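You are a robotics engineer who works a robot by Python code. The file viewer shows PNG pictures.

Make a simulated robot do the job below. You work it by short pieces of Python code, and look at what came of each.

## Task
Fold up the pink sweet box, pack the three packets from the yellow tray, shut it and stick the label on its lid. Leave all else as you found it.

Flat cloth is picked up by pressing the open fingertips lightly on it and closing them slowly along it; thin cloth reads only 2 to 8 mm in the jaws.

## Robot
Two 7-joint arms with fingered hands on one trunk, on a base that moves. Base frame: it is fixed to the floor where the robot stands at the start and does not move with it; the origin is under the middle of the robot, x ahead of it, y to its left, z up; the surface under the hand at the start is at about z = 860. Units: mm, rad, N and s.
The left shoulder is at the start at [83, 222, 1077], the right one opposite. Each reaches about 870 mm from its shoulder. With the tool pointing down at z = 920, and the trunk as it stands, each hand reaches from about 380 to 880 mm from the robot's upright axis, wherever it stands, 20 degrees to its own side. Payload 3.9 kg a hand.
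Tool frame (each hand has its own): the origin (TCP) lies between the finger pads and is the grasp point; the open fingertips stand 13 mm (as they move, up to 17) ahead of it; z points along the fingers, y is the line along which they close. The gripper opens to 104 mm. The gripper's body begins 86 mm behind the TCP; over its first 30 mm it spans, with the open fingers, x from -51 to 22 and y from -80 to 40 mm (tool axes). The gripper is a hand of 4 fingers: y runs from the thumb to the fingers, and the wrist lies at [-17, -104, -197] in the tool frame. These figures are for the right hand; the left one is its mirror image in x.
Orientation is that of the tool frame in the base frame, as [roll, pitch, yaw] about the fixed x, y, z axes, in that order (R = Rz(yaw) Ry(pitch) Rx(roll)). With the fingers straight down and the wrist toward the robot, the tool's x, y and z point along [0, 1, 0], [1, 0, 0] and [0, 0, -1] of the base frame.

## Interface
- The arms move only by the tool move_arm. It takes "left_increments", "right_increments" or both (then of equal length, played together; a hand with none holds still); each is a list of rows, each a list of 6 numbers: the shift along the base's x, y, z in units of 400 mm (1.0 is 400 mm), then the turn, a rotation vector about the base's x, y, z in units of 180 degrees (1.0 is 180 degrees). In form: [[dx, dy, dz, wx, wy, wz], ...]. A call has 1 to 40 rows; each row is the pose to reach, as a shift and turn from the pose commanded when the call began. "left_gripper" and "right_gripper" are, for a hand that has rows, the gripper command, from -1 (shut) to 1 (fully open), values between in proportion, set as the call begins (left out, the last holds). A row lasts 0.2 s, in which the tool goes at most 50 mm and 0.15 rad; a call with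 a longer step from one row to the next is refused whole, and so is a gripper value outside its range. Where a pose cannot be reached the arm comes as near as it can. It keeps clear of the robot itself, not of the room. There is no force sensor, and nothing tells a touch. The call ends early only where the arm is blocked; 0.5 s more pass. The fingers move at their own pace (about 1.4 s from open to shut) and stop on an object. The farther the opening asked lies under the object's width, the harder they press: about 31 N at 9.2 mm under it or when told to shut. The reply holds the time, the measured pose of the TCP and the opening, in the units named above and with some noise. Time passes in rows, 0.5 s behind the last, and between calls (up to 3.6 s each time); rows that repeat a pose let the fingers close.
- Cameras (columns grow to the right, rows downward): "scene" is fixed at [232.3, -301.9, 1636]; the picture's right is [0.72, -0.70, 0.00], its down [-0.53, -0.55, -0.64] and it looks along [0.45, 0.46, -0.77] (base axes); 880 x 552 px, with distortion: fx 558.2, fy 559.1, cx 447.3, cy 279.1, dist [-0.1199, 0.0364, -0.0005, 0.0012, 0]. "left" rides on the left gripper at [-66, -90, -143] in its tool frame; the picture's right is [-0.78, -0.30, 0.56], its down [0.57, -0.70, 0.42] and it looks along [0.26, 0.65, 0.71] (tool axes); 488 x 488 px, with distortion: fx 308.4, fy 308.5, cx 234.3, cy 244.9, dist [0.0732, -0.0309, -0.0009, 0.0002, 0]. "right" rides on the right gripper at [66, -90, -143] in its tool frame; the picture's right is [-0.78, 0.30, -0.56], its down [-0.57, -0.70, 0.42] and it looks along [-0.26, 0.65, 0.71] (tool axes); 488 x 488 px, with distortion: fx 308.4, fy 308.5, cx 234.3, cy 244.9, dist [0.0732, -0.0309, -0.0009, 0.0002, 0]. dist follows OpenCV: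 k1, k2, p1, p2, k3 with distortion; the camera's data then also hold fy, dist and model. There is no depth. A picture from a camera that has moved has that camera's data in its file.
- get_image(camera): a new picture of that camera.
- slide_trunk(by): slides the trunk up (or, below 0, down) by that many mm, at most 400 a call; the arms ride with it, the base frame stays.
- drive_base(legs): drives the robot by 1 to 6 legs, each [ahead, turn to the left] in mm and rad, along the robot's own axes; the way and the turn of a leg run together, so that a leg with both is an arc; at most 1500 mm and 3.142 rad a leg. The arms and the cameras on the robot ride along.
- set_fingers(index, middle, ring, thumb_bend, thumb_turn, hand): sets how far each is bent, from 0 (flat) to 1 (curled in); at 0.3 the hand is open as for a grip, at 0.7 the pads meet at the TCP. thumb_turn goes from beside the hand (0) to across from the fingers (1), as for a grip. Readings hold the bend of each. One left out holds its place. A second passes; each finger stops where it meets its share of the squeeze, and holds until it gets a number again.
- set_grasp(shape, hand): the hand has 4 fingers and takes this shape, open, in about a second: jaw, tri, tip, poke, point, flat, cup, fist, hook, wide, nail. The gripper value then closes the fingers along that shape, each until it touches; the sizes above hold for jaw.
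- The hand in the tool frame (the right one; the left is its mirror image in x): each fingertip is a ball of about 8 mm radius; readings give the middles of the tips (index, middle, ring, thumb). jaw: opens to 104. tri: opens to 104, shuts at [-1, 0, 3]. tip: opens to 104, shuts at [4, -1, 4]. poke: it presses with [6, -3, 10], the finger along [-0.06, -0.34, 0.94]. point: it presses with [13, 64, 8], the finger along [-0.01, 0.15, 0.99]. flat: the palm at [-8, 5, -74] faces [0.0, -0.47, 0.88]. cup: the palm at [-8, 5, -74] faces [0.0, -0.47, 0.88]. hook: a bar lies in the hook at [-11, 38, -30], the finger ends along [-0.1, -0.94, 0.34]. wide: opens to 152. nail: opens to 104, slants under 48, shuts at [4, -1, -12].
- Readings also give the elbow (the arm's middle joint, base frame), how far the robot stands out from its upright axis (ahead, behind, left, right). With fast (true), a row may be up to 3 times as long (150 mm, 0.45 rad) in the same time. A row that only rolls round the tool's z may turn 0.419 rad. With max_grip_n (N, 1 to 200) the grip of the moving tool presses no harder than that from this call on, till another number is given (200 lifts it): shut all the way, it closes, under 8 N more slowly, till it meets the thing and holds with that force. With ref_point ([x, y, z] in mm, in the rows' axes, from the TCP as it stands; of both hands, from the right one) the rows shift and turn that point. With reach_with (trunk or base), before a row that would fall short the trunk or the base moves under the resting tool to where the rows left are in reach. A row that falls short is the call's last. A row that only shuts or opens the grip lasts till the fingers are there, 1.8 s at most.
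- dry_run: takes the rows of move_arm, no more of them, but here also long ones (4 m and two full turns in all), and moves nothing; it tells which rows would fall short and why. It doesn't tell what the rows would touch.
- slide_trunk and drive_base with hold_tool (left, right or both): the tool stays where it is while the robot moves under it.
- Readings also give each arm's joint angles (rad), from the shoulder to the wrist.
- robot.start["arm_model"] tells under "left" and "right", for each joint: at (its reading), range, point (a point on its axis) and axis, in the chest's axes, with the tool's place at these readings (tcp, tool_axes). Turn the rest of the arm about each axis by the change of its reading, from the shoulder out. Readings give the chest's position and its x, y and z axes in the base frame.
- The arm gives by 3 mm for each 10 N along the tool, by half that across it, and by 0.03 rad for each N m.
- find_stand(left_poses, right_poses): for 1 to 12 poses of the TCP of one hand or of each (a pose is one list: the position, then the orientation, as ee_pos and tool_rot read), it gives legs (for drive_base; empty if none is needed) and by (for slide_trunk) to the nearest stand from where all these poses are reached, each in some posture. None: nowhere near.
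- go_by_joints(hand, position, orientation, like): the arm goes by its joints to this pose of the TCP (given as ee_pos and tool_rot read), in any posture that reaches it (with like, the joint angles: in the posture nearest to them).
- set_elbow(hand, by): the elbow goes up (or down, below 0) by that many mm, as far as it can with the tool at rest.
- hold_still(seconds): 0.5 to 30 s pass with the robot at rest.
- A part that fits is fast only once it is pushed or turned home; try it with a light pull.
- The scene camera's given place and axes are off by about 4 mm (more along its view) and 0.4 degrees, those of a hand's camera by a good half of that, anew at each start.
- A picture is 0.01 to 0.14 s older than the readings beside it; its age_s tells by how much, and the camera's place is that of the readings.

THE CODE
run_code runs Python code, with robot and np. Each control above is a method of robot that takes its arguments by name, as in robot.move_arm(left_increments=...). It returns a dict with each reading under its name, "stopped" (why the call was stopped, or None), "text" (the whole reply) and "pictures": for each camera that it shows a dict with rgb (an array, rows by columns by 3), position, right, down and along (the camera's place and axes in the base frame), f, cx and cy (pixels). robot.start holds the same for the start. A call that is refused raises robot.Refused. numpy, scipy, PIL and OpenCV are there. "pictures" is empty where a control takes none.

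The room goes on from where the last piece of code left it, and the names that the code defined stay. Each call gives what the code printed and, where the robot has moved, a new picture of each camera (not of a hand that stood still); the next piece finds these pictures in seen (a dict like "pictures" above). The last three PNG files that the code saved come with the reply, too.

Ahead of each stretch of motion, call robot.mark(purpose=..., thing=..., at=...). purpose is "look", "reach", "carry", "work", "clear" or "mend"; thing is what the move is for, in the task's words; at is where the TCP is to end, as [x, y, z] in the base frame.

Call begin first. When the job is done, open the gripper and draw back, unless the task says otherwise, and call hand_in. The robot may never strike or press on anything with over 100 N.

Request:
begin()

```text
The code runs in /workdir/runs/start0.
t: 0.0
left_ee_pos: [532.4, 290.0, 1062.6]
left_tool_rot: [3.141, 0.0, 1.571]
left_finger_gap: 103.4
left_shape: jaw
left_bend: [0.3, 0.3, 0.3, 0.3, 0.98]
left_fingertips: [[-11.7, 58.5, 3.0], [10.8, 59.9, 3.8], [34.9, 60.0, 0.1], [-0.7, -60.4, 0.6]]
left_joint angles: [0.684, 1.215, -0.056, 2.168, 1.199, -1.77, 0.761]
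left_elbow: [216.8, 475.1, 1032.0]
right_ee_pos: [553.3, -177.2, 1013.9]
right_tool_rot: [3.141, 0.0, 1.571]
right_finger_gap: 103.7
right_shape: jaw
right_bend: [0.3, 0.3, 0.3, 0.3, 0.98]
right_fingertips: [[12.6, 58.8, 2.8], [-11.6, 59.8, 3.9], [-35.5, 59.0, 0.2], [-0.3, -60.0, 1.7]]
right_joint angles: [1.066, 1.227, -0.525, 1.869, -1.943, 1.573, -2.389]
right_elbow: [263.9, -454.2, 1083.7]
trunk travel left (down, up): [-525.0, 415.0]
robot x, y, heading: [-0.1, 0.4, 0.006]
stands out: [631.0, 235.0, 554.0, 529.0]
chest position: [0.1, 0.1, 1072.2]
chest axes: [[1.0, 0.0, -0.0002], [0.0, 1.0, 0.0], [0.0002, 0.0, 1.0]]
at 0 s; pictures: scene, right, left
```

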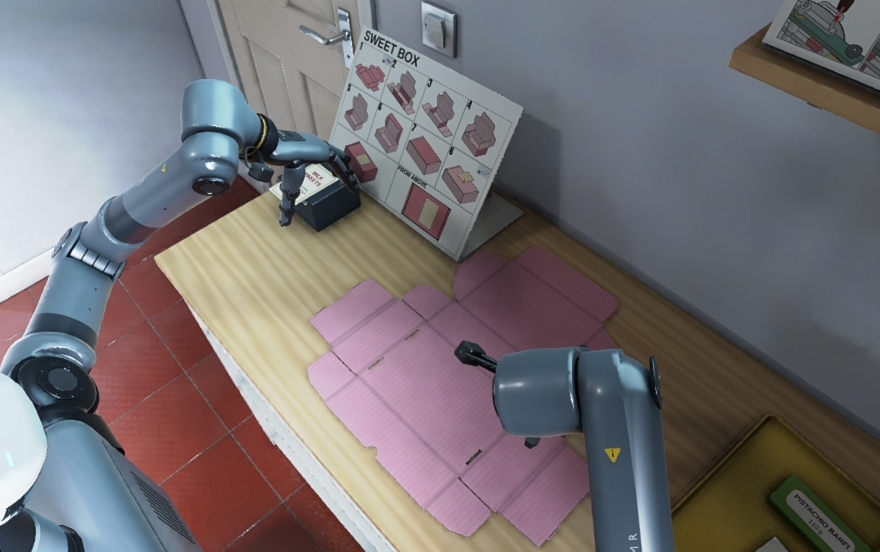

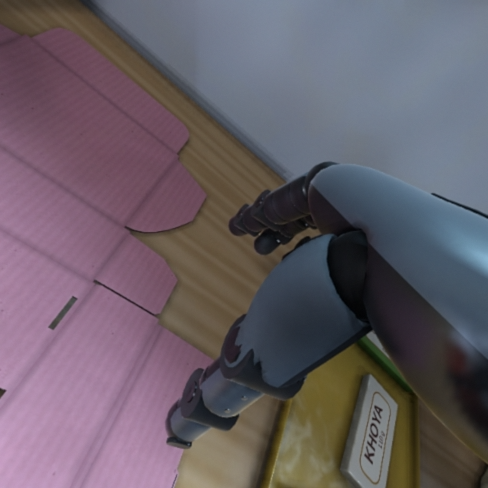

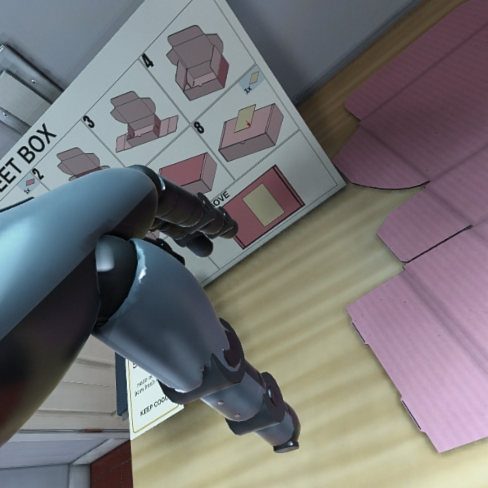

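```python
from PIL import Image
import cv2
print(robot.start.keys())
P=robot.start['pictures']
for k,v in P.items():
    print(k,{a:b for a,b in v.items() if a!='rgb'})
def save(a,name,crop=None,s=1):
    if crop: a=a[crop[1]:crop[3],crop[0]:crop[2]]
    a=cv2.resize(a,None,fx=s,fy=s,interpolation=cv2.INTER_CUBIC)
    Image.fromarray(a).save(name)
save(P['scene']['rgb'],'a.png',(320,20,540,270),5)
save(P['left']['rgb'],'b.png',(0,0,360,300),4)
save(P['scene']['rgb'],'c.png',(290,230,650,552),3.5)
print(robot.start['arm_model'])
```

```text
dict_keys(['stopped', 'text', 't', 'left_ee_pos', 'left_tool_rot', 'left_finger_gap', 'left_shape', 'left_bend', 'left_fingertips', 'left_joint angles', 'left_elbow', 'right_ee_pos', 'right_tool_rot', 'right_finger_gap', 'right_shape', 'right_bend', 'right_fingertips', 'right_joint angles', 'right_elbow', 'trunk travel left (down, up)', 'robot x, y, heading', 'stands out', 'chest position', 'chest axes', 'pictures', 'arm_model'])
scene {'position': array([ 232.3, -301.9, 1636. ]), 'right': array([ 0.7176, -0.6965,  0.    ]), 'down': array([-0.5348, -0.5511, -0.6405]), 'along': array([ 0.4461,  0.4596, -0.7679]), 'f': 558.2, 'cx': 447.3, 'cy': 279.1, 'fy': 559.1, 'dist': array([-0.1199,  0.0364, -0.0005,  0.0012,  0.    ]), 'model': 'radial', 'age_s': 0.108}
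right {'position': array([ 462.7, -111.6, 1158.2]), 'right': array([ 0.2983, -0.7759,  0.5559]), 'down': array([-0.7017, -0.573 , -0.4234]), 'along': array([ 0.647 , -0.2637, -0.7154]), 'f': 308.4, 'cx': 234.3, 'cy': 244.9, 'fy': 308.5, 'dist': array([ 0.0732, -0.0309, -0.0009,  0.0002,  0.    ]), 'model': 'radial', 'age_s': 0.092}
left {'position': array([ 442.8,  224.7, 1206.1]), 'right': array([-0.2963, -0.7753, -0.5577]), 'down': array([-0.7009,  0.5732, -0.4245]), 'along': array([ 0.6488,  0.2651, -0.7134]), 'f': 308.4, 'cx': 234.3, 'cy': 244.9, 'fy': 308.5, 'dist': array([ 0.0732, -0.0309, -0.0009,  0.0002,  0.    ]), 'model': 'radial', 'age_s': 0.081}
{'left': {'at': [0.6833, 1.21527, -0.05655, 2.16752, 1.19974, -1.76941, 0.76149], 'range': [[-1.15192, 2.96706], [-0.40143, 2.56563], [-2.56563, 2.56563], [0.03491, 2.51327], [-2.86234, 2.86234], [-2.00713, 2.00713], [-3.00197, 3.00197]], 'point': [[69.8, 153.5, 0.1], [82.8, 221.7, 4.5], [116.2, 299.5, -14.3], [218.0, 474.8, -41.7], [289.7, 419.6, 26.1], [427.4, 307.3, 187.1], [460.5, 307.2, 143.2]], 'axis': [[0.0001, -0.9553, -0.2955], [0.7753, -0.1866, 0.6033], [-0.3849, -0.897, 0.2172], [0.4561, -0.3895, -0.8002], [-0.4474, 0.6769, -0.5845], [-0.5516, -0.7233, -0.4154], [-0.6019, 0.0003, 0.7986]], 'slides': [False, False, False, False, False, False, False], 'tcp': [531.8, 290.4, -9.4], 'tool_axes': [[0.0007, 1.0, 0.0002], [1.0, -0.0007, 0.0001], [0.0001, 0.0002, -1.0]]}, 'right': {'at': [1.06587, 1.22732, -0.52569, 1.8696, -1.9429, 1.57289, -2.38848], 'range': [[-1.15192, 2.96706], [-0.40143, 2.56563], [-2.56563, 2.56563], [0.03491, 2.51327], [-2.86234, 2.86234], [-2.00713, 2.00713], [-3.00197, 3.00197]], 'point': [[69.8, -153.6, 0.1], [87.8, -219.9, 10.2], [133.3, -293.7, 6.7], [262.6, -452.2, 11.8], [347.6, -397.8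, 62.6], [448.7, -194.4, 139.5], [481.8, -194.4, 95.6]], 'axis': [[-0.0001, -0.9553, 0.2955], [-0.4837, -0.2586, -0.8362], [0.5251, -0.8501, -0.0408], [-0.3629, -0.2671, 0.8927], [0.5811, 0.684, 0.4409], [-0.5466, 0.7294, -0.4113], [0.6018, 0.0006, -0.7987]], 'slides': [False, False, False, False, False, False, False], 'tcp': [553.1, -177.5, -57.1], 'tool_axes': [[-0.0005, 1.0, 0.0003], [1.0, 0.0005, -0.0001], [-0.0001, 0.0003, -1.0]]}}
at 0 s; pictures: a.png, b.png, c.png
```

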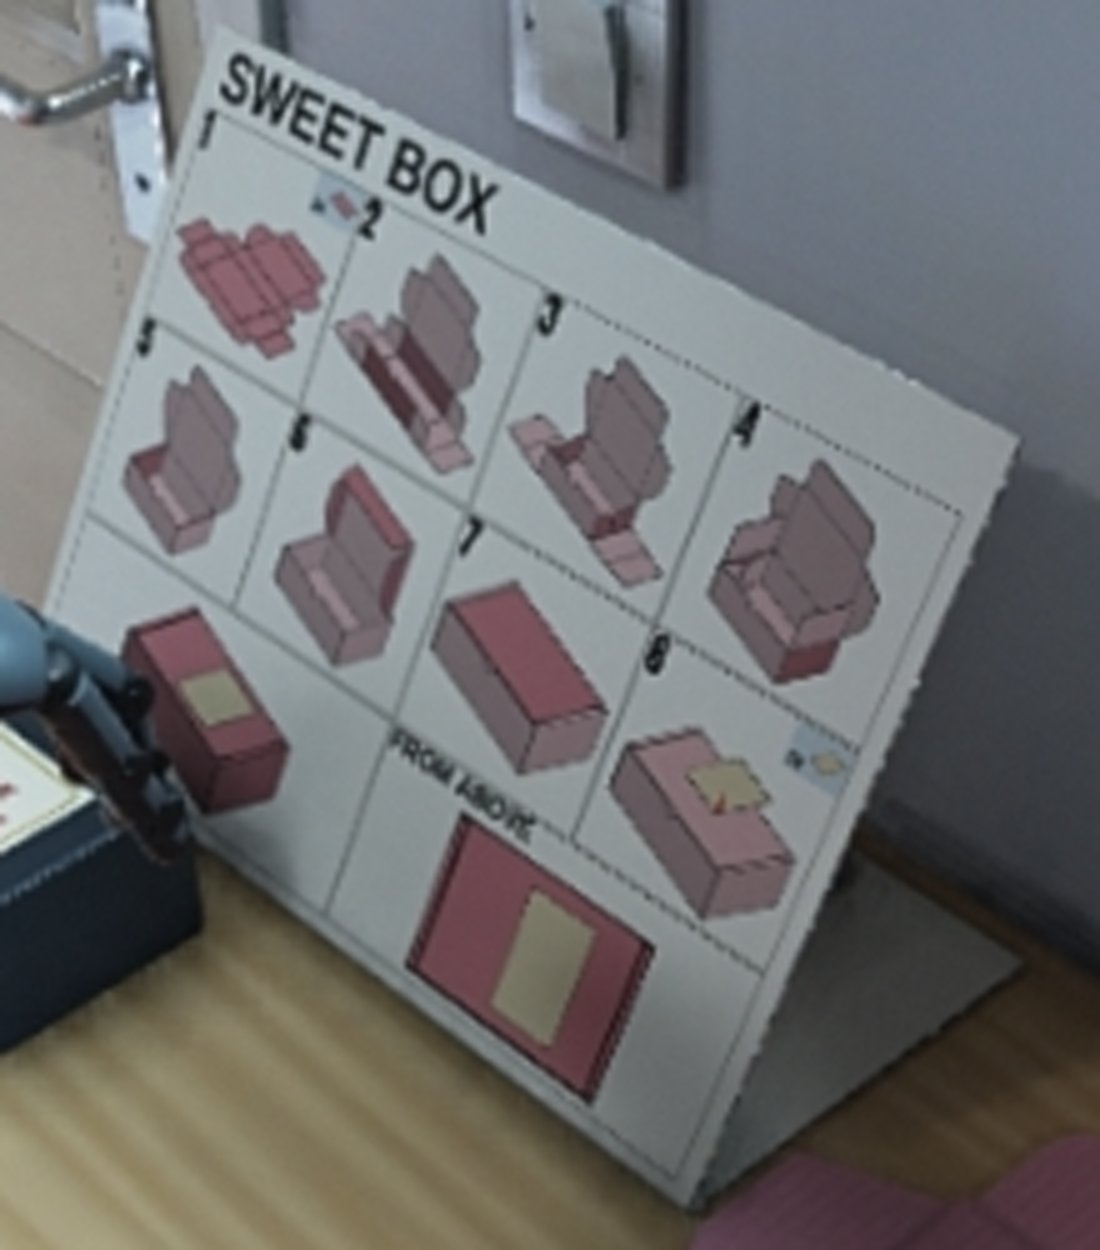

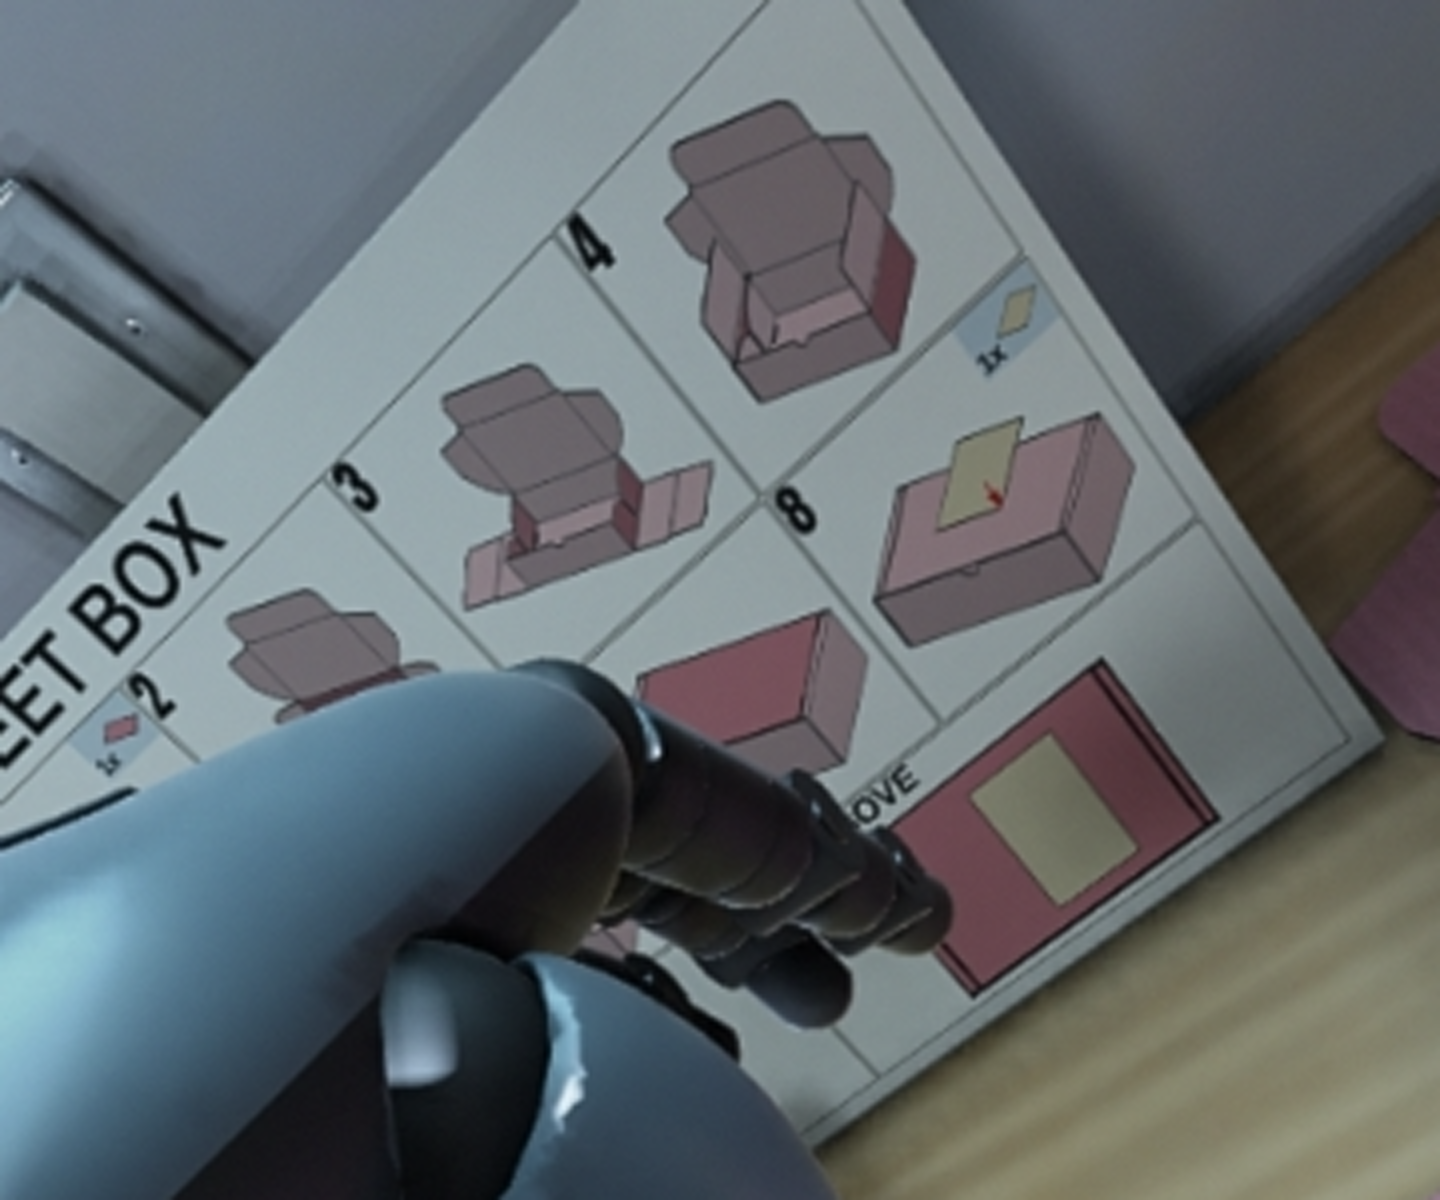

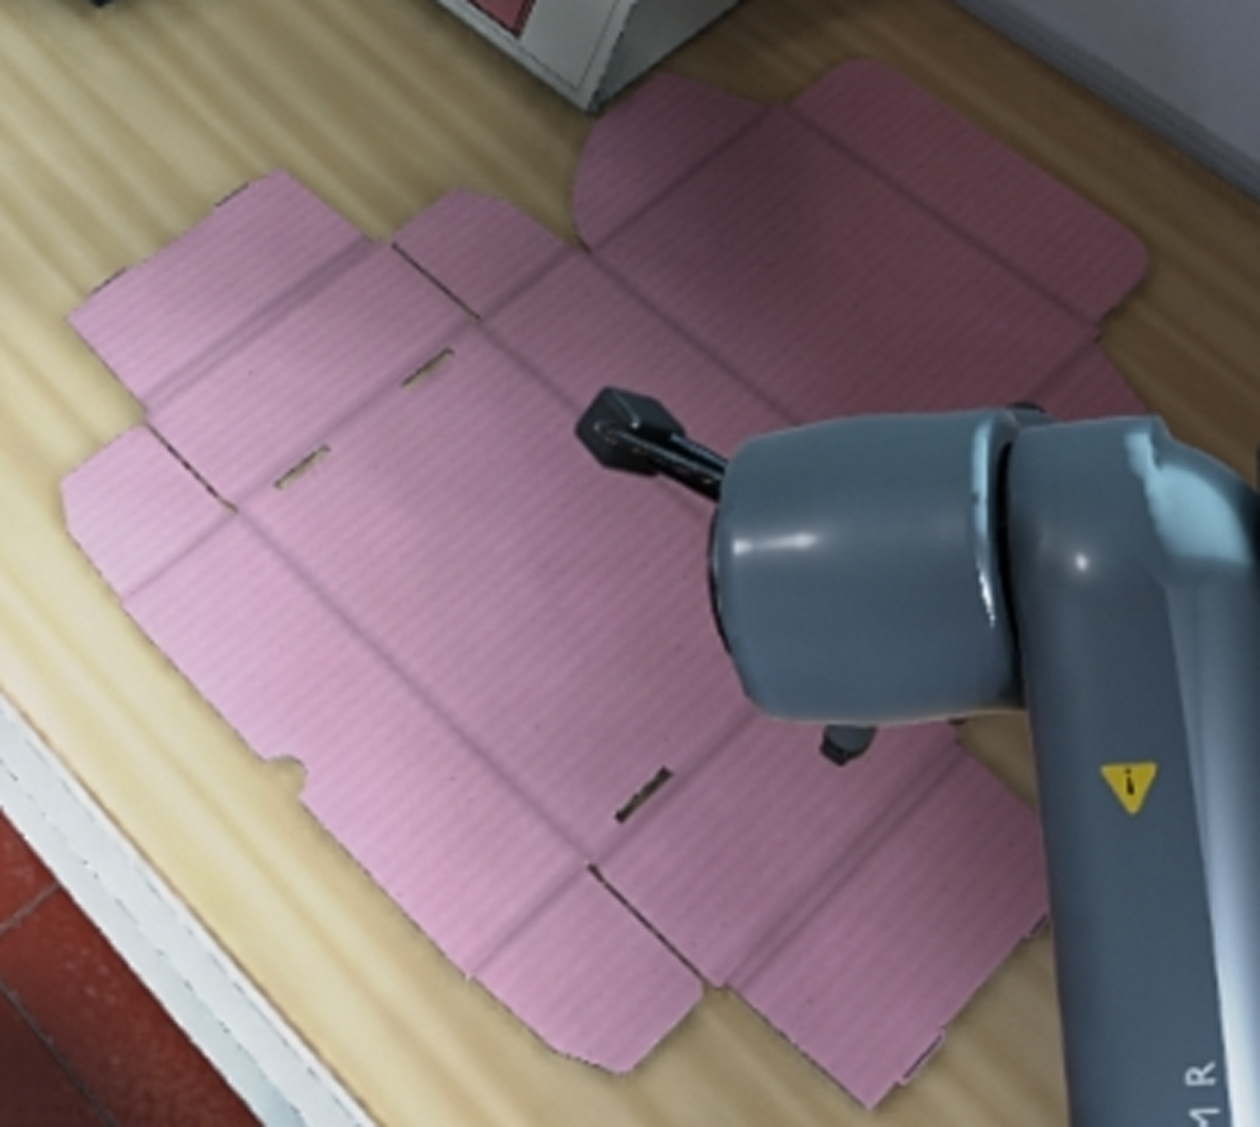

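```python
from scipy.spatial.transform import Rotation as Rot
def camR(c):
    R=np.array([c['right'],c['down'],c['along']],float)
    u,s,vt=np.linalg.svd(R); return u@vt
def Kof(c): return np.array([[c['f'],0,c['cx']],[0,c.get('fy',c['f']),c['cy']],[0,0,1]])
def proj(c,X):
    X=np.atleast_2d(np.array(X,float)); Y=(X-c['position'])@camR(c).T
    x=Y[:,0]/Y[:,2]; y=Y[:,1]/Y[:,2]; k1,k2,p1,p2,k3=c['dist']; r2=x*x+y*y
    d=1+k1*r2+k2*r2*r2+k3*r2**3
    xd=x*d+2*p1*x*y+p2*(r2+2*x*x); yd=y*d+p1*(r2+2*y*y)+2*p2*x*y
    out=np.stack([c['f']*xd+c['cx'],c['fy']*yd+c['cy']],1)
    out[(Y[:,2]<=1)|(r2>2.2)]=-1e4
    return out
def ray(c,uv):
    p=cv2.undistortPointsIter(np.array(uv,float).reshape(-1,1,2),Kof(c),np.array(c['dist'],float),None,None,(3,50,1e-9)).reshape(-1,2)
    d=np.c_[p,np.ones(len(p))]@camR(c); return d/np.linalg.norm(d,axis=1)[:,None]
def onz(c,uv,z):
    d=ray(c,uv); t=(z-c['position'][2])/d[:,2]; return c['position']+d*t[:,None]
def tri(obs):
    A=np.zeros((3,3));b=np.zeros(3);L=[]
    for c,uv in obs:
        d=ray(c,uv)[0];M=np.eye(3)-np.outer(d,d);A+=M;b+=M@c['position'];L.append((M,c['position']))
    X=np.linalg.solve(A,b); return X,[round(float(np.linalg.norm(M@(X-p))),1) for M,p in L]
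def top(c,z,xr,yr,s=2,grid=50,name=None):
    xs=np.arange(xr[1],xr[0],-1/s); ys=np.arange(yr[1],yr[0],-1/s)
    Y,X=np.meshgrid(ys,xs)
    uv=proj(c,np.c_[X.ravel(),Y.ravel(),np.full(X.size,z)]).astype(np.float32)
    im=cv2.remap(c['rgb'],uv[:,0].reshape(X.shape),uv[:,1].reshape(X.shape),cv2.INTER_CUBIC)
    if grid:
        ov=im.copy()
        for x in range(int(np.ceil(xr[0]/grid))*grid,int(xr[1]),grid):
            r=int((xr[1]-x)*s); cv2.line(ov,(0,r),(im.shape[1],r),(0,255,255),1); cv2.putText(im,str(x),(2,r-2),0,0.45,(255,255,0),1);cv2.putText(ov,str(x),(2,r-2),0,0.45,(255,255,0),1)
        for y in range(int(np.ceil(yr[0]/grid))*grid,int(yr[1]),grid):
            r=int((yr[1]-y)*s); cv2.line(ov,(r,0),(r,im.shape[0]),(0,255,255),1); cv2.putText(im,str(y),(r+2,12),0,0.45,(255,255,0),1);cv2.putText(ov,str(y),(r+2,12),0,0.45,(255,255,0),1)
        im=cv2.addWeighted(im,0.7,ov,0.3,0)
    if name: Image.fromarray(im).save(name)
    return im
top(P['scene'],861,(350,1000),(-650,600),1.3,name='a.png')
top(P['left'],861,(350,1000),(-100,600),1.6,name='b.png')
top(P['right'],861,(350,1000),(-750,100),1.6,name='c.png')
```

```text
at 0 s; pictures: a.png, b.png, c.png
```

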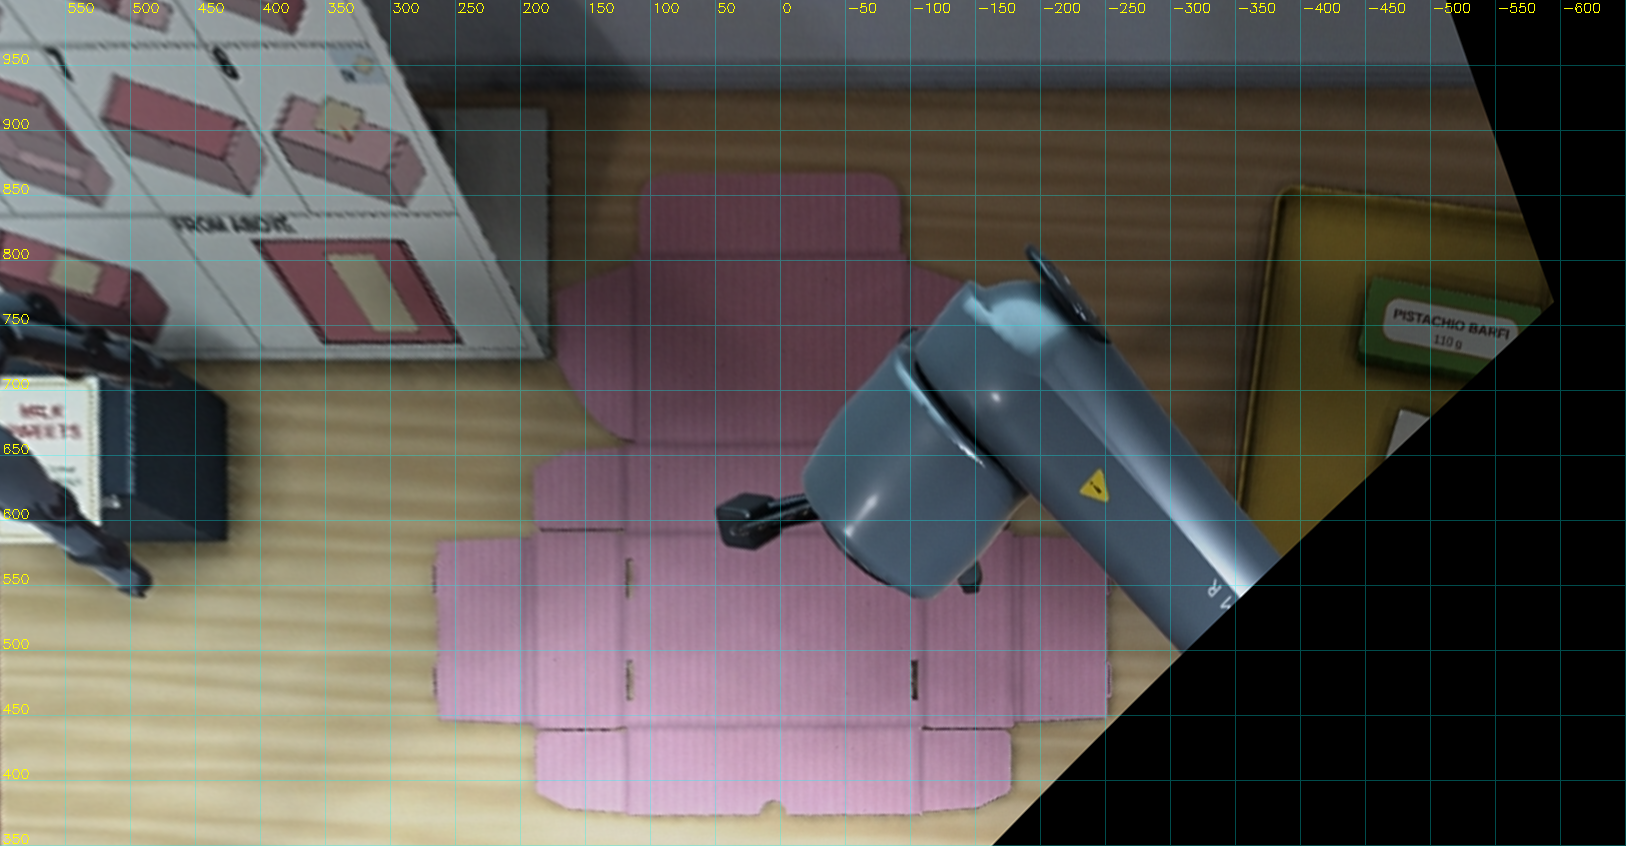

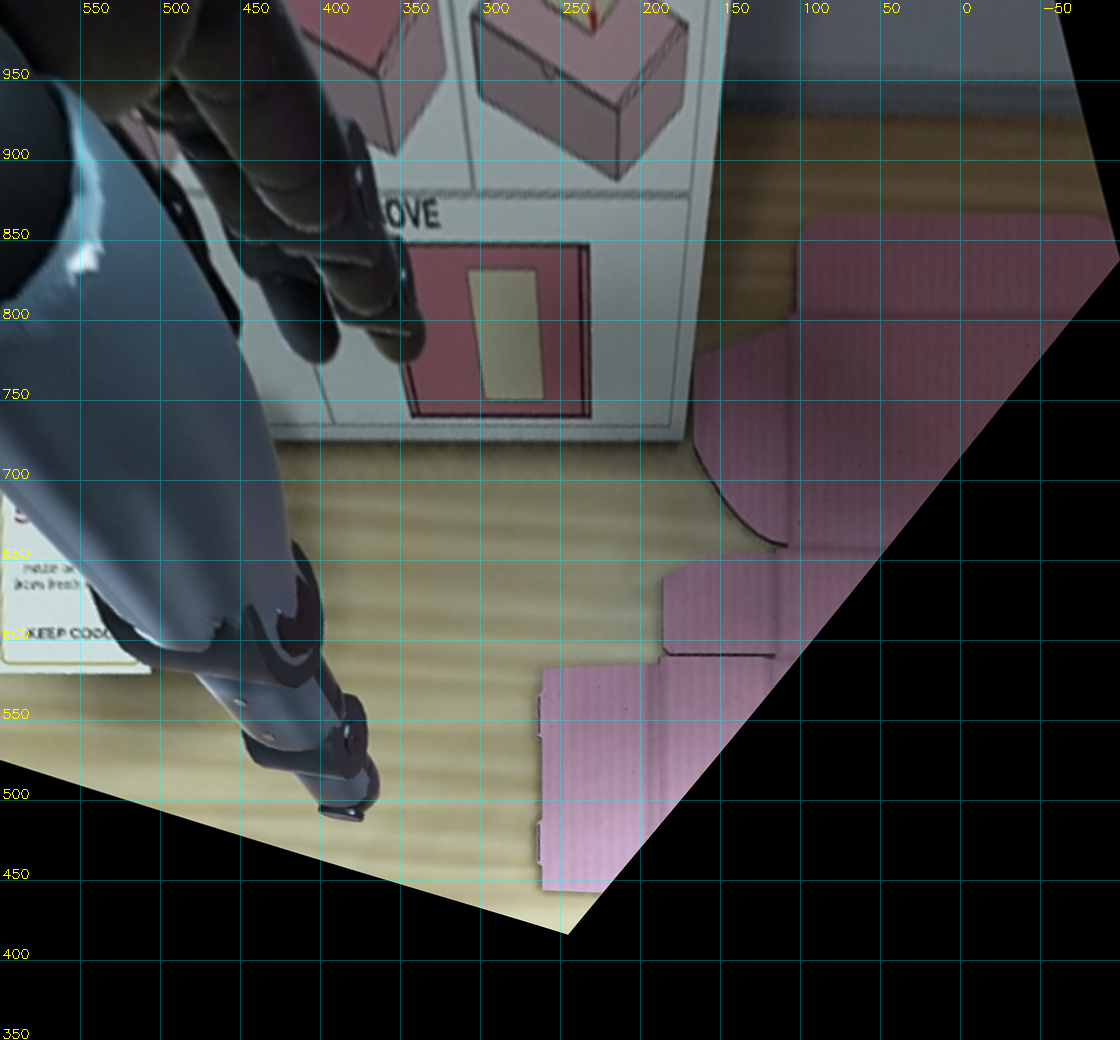

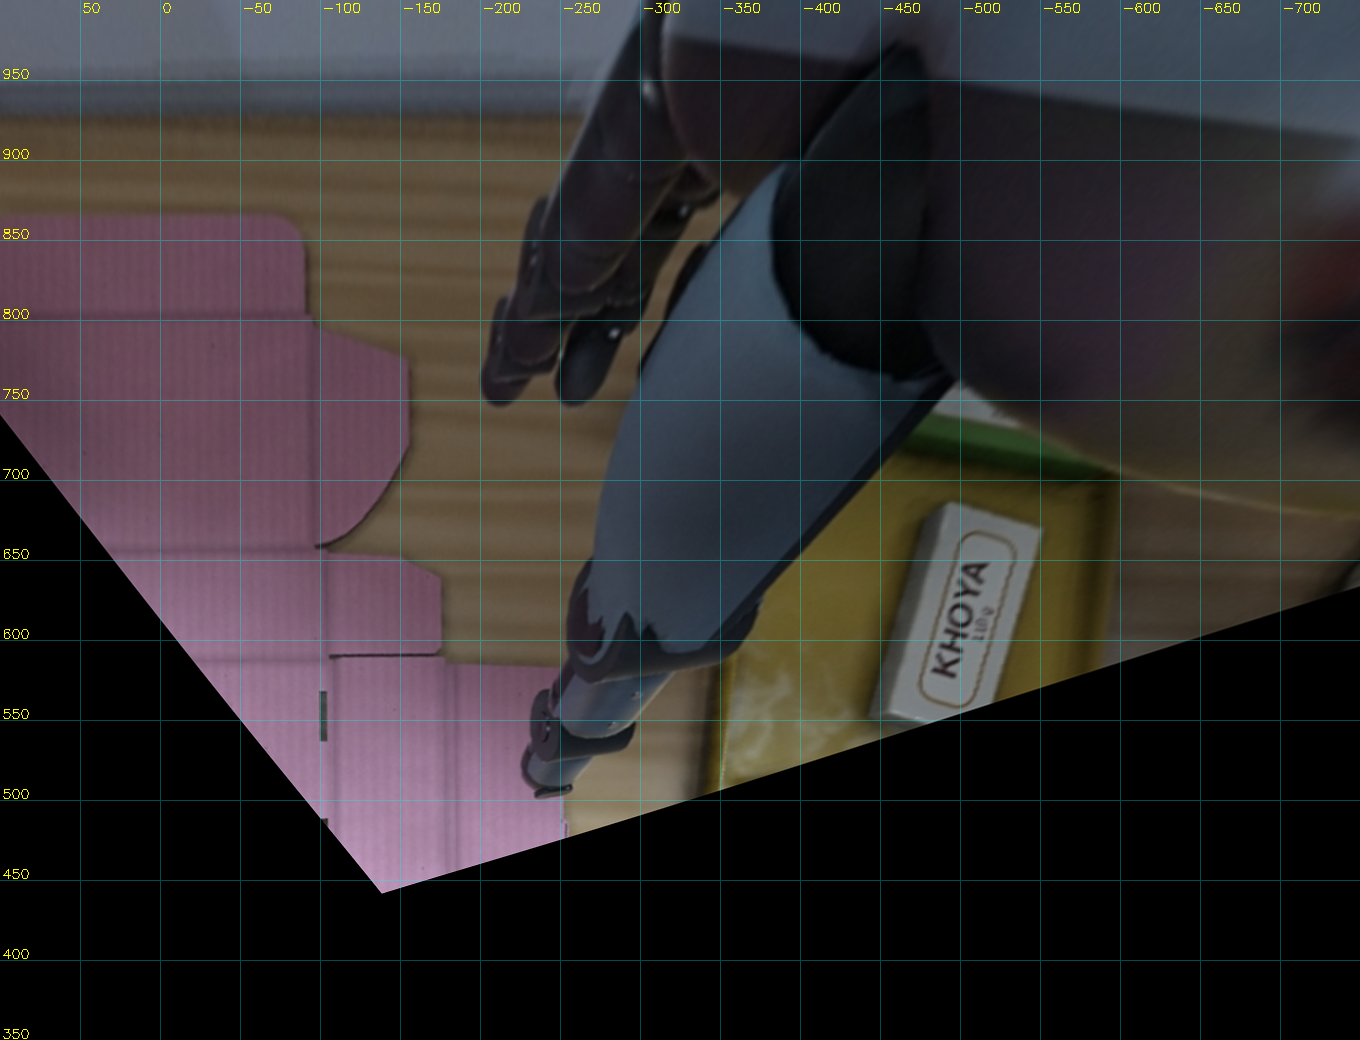

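```python
def grab(cam,n=4):
    ims=[];
    for i in range(n):
        r=robot.get_image(camera=cam); c=r['pictures'][cam]; ims.append(c['rgb'].astype(np.float32))
    c=dict(c); c['rgb']=np.clip(np.mean(ims,0),0,255).astype(np.uint8); 
    global last; last=r
    return c
S0=grab('scene',6);L0=grab('left',6);R0=grab('right',6)
print(last['text'])
def gam(a,g=0.7): return (255*(a/255.)**g).astype(np.uint8)
save(gam(S0['rgb']),'a.png',(295,265,475,455),7)
save(gam(L0['rgb']),'b.png',(320,80,488,470),3.5)
save(gam(R0['rgb']),'c.png',(0,0,244,488),3)
```

```text
taken
at 0 s; pictures: a.png, b.png, c.png
```

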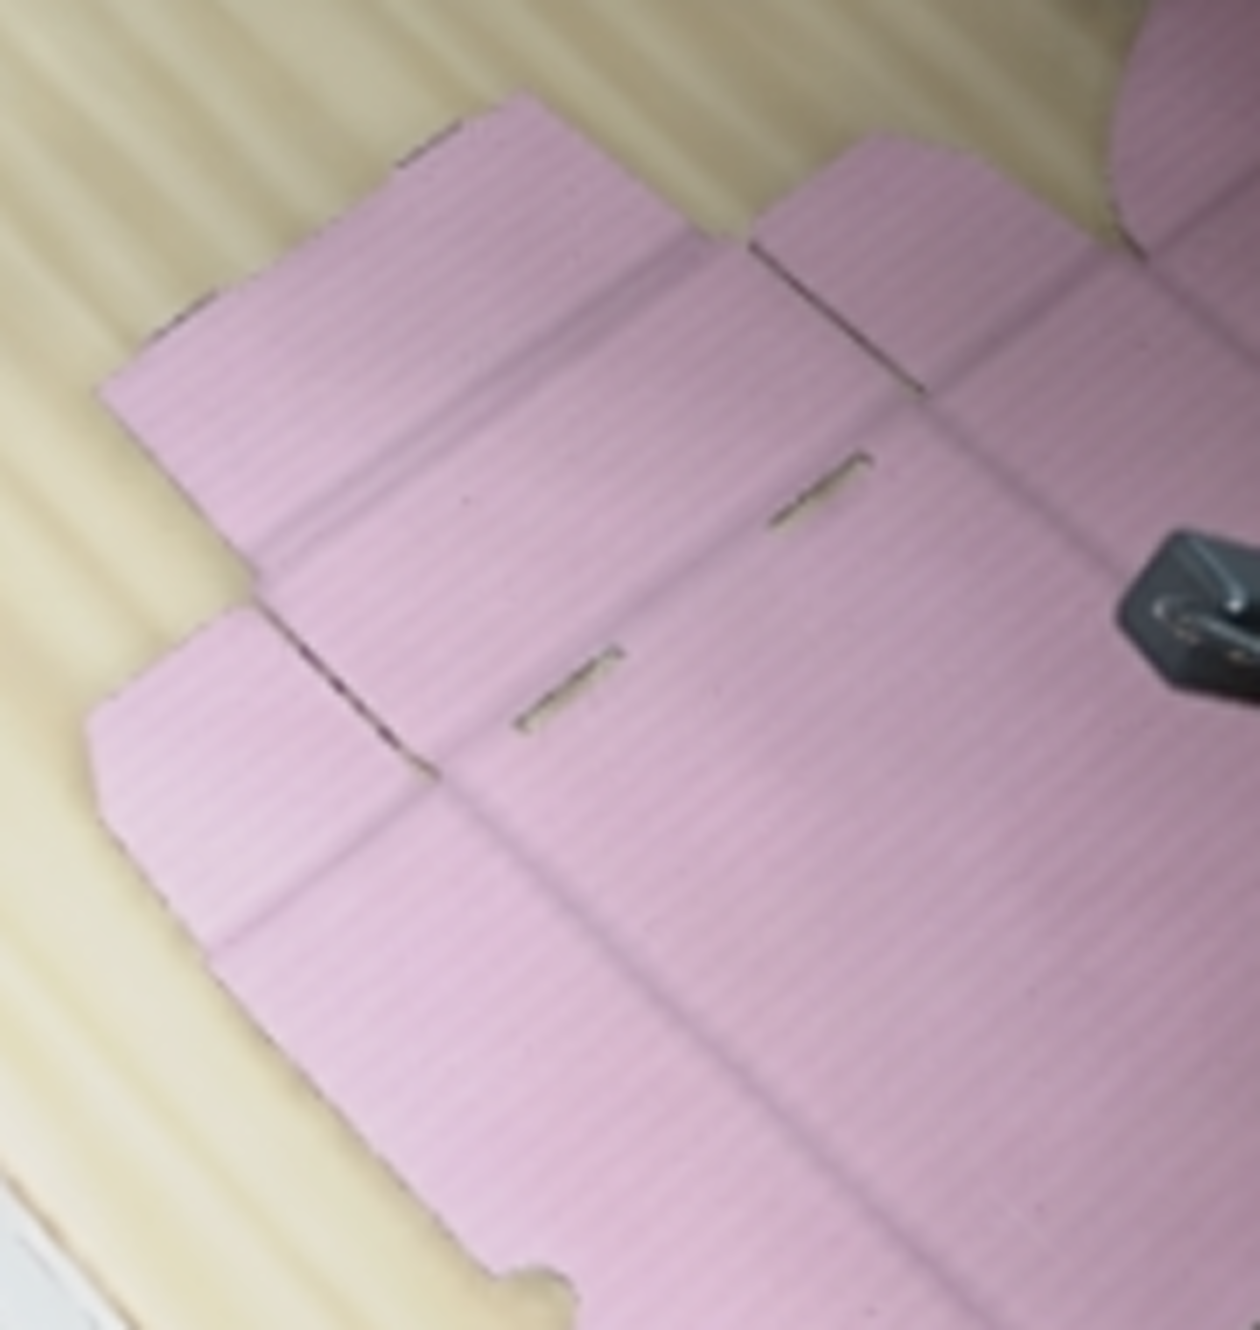

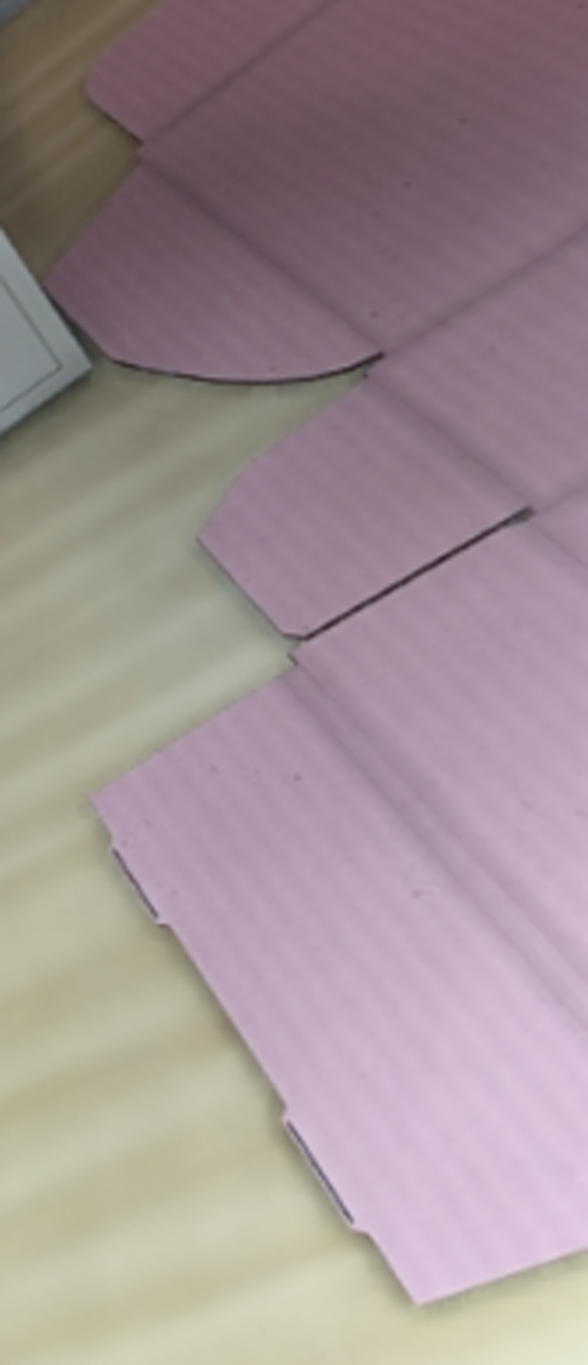

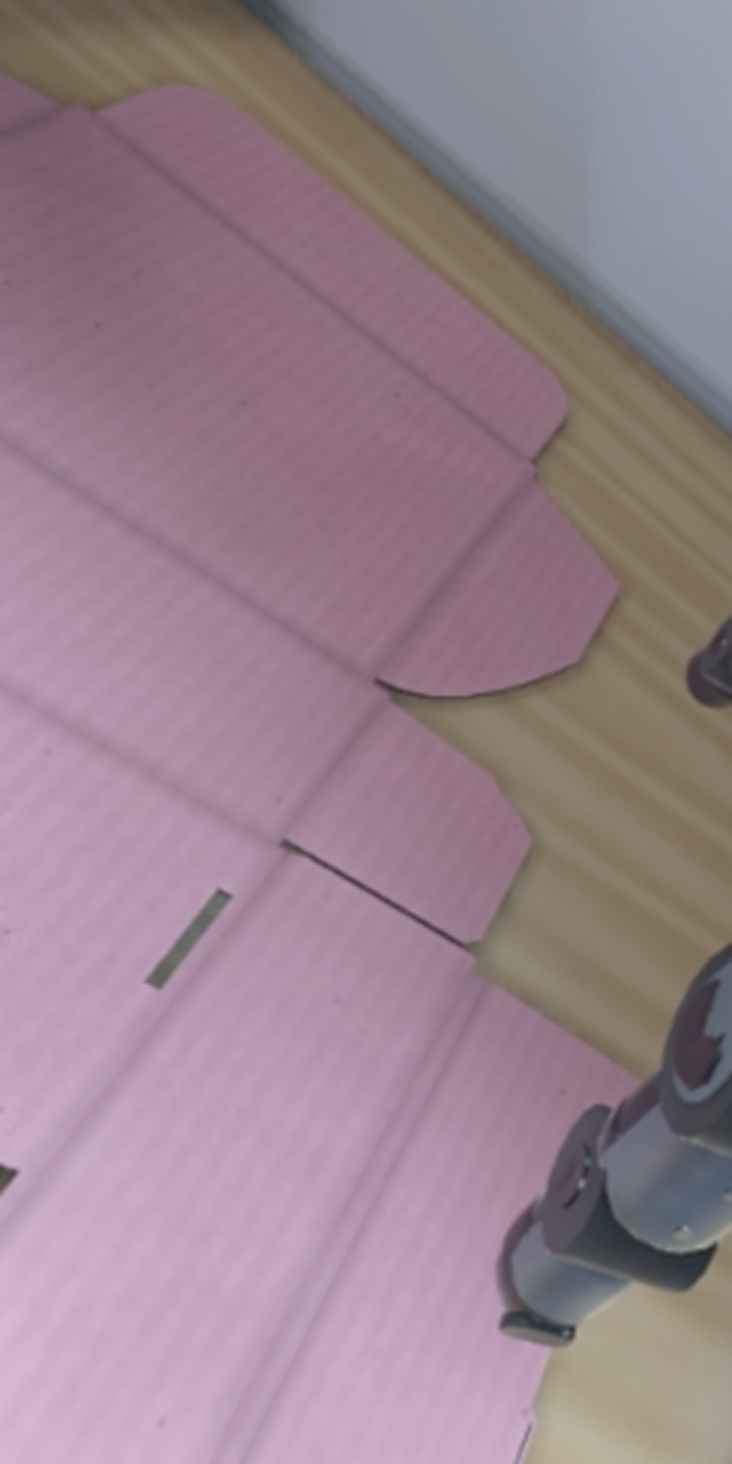

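```python
def px(p,o,s): return (o[0]+(p[0]+.5)/s-.5,o[1]+(p[1]+.5)/s-.5)
a=lambda *p:(S0,px(p,(295,265),7)); b=lambda *p:(L0,px(p,(320,80),3.5)); c=lambda *p:(R0,px(p,(0,0),3))
c0=lambda *p:(S0,px(p,(290,230),3.5))
for n,o in dict(innerfar=[a(523,90),b(91,798)],innernear=[a(95,392),b(420,1305)],slitroot=[a(925,393),b(531,512)],slitend=[a(750,245),b(303,638)],ear=[a(880,132),b(198,540)],dustroot=[a(1145,262),b(383,354)],
   tuckrootL=[c0(790,103),b(143,141),c(93,110)],tuckrootR=[c0(1097,322),c(532,460)],slot=[c0(668,768),c(0,1165)]).items():
    X,e=tri(o); print(n,X.round(1),e)
top(S0,861.5,(300,900),(-300,300),2.2,name='a.png',grid=20)
im=top(L0,861.5,(430,880),(-50,280),3,name='b.png',grid=20)
im=top(R0,861.5,(430,880),(-280,120),3,name='c.png',grid=20)
print(onz(S0,[(155,257),(225,370),(300,460),(395,550),(530,210),(860,430)],860))
```

```text
innerfar [580.7 260.1 865.6] [0.7, 0.7]
innernear [444.7 259.8 864.4] [0.9, 0.9]
slitroot [589.4 117.5 865.5] [1.5, 1.5]
slitend [591.  182.6 863.3] [0.4, 0.4]
ear [637.9 186.3 863.8] [1.1, 1.1]
dustroot [657.3 109.3 864.7] [0.5, 0.5]
tuckrootL [798.2 105.4 869.1] [3.4, 0.9, 3.2]
tuckrootR [812.7 -90.5 854.8] [0.0, 0.0]
slot [ 489.3 -102.4  867.5] [2.3, 2.3]
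[[ 314.76860208  597.34534668  860.        ]
 [ 289.40631092  276.52252074  860.        ]
 [ 292.07934428   66.62339675  860.        ]
 [ 310.47483743 -122.1839096   860.        ]
 [ 930.18824034  176.48424879  860.        ]
 [ 931.14762079 -505.24992453  860.        ]]
at 0 s; pictures: a.png, b.png, c.png
```

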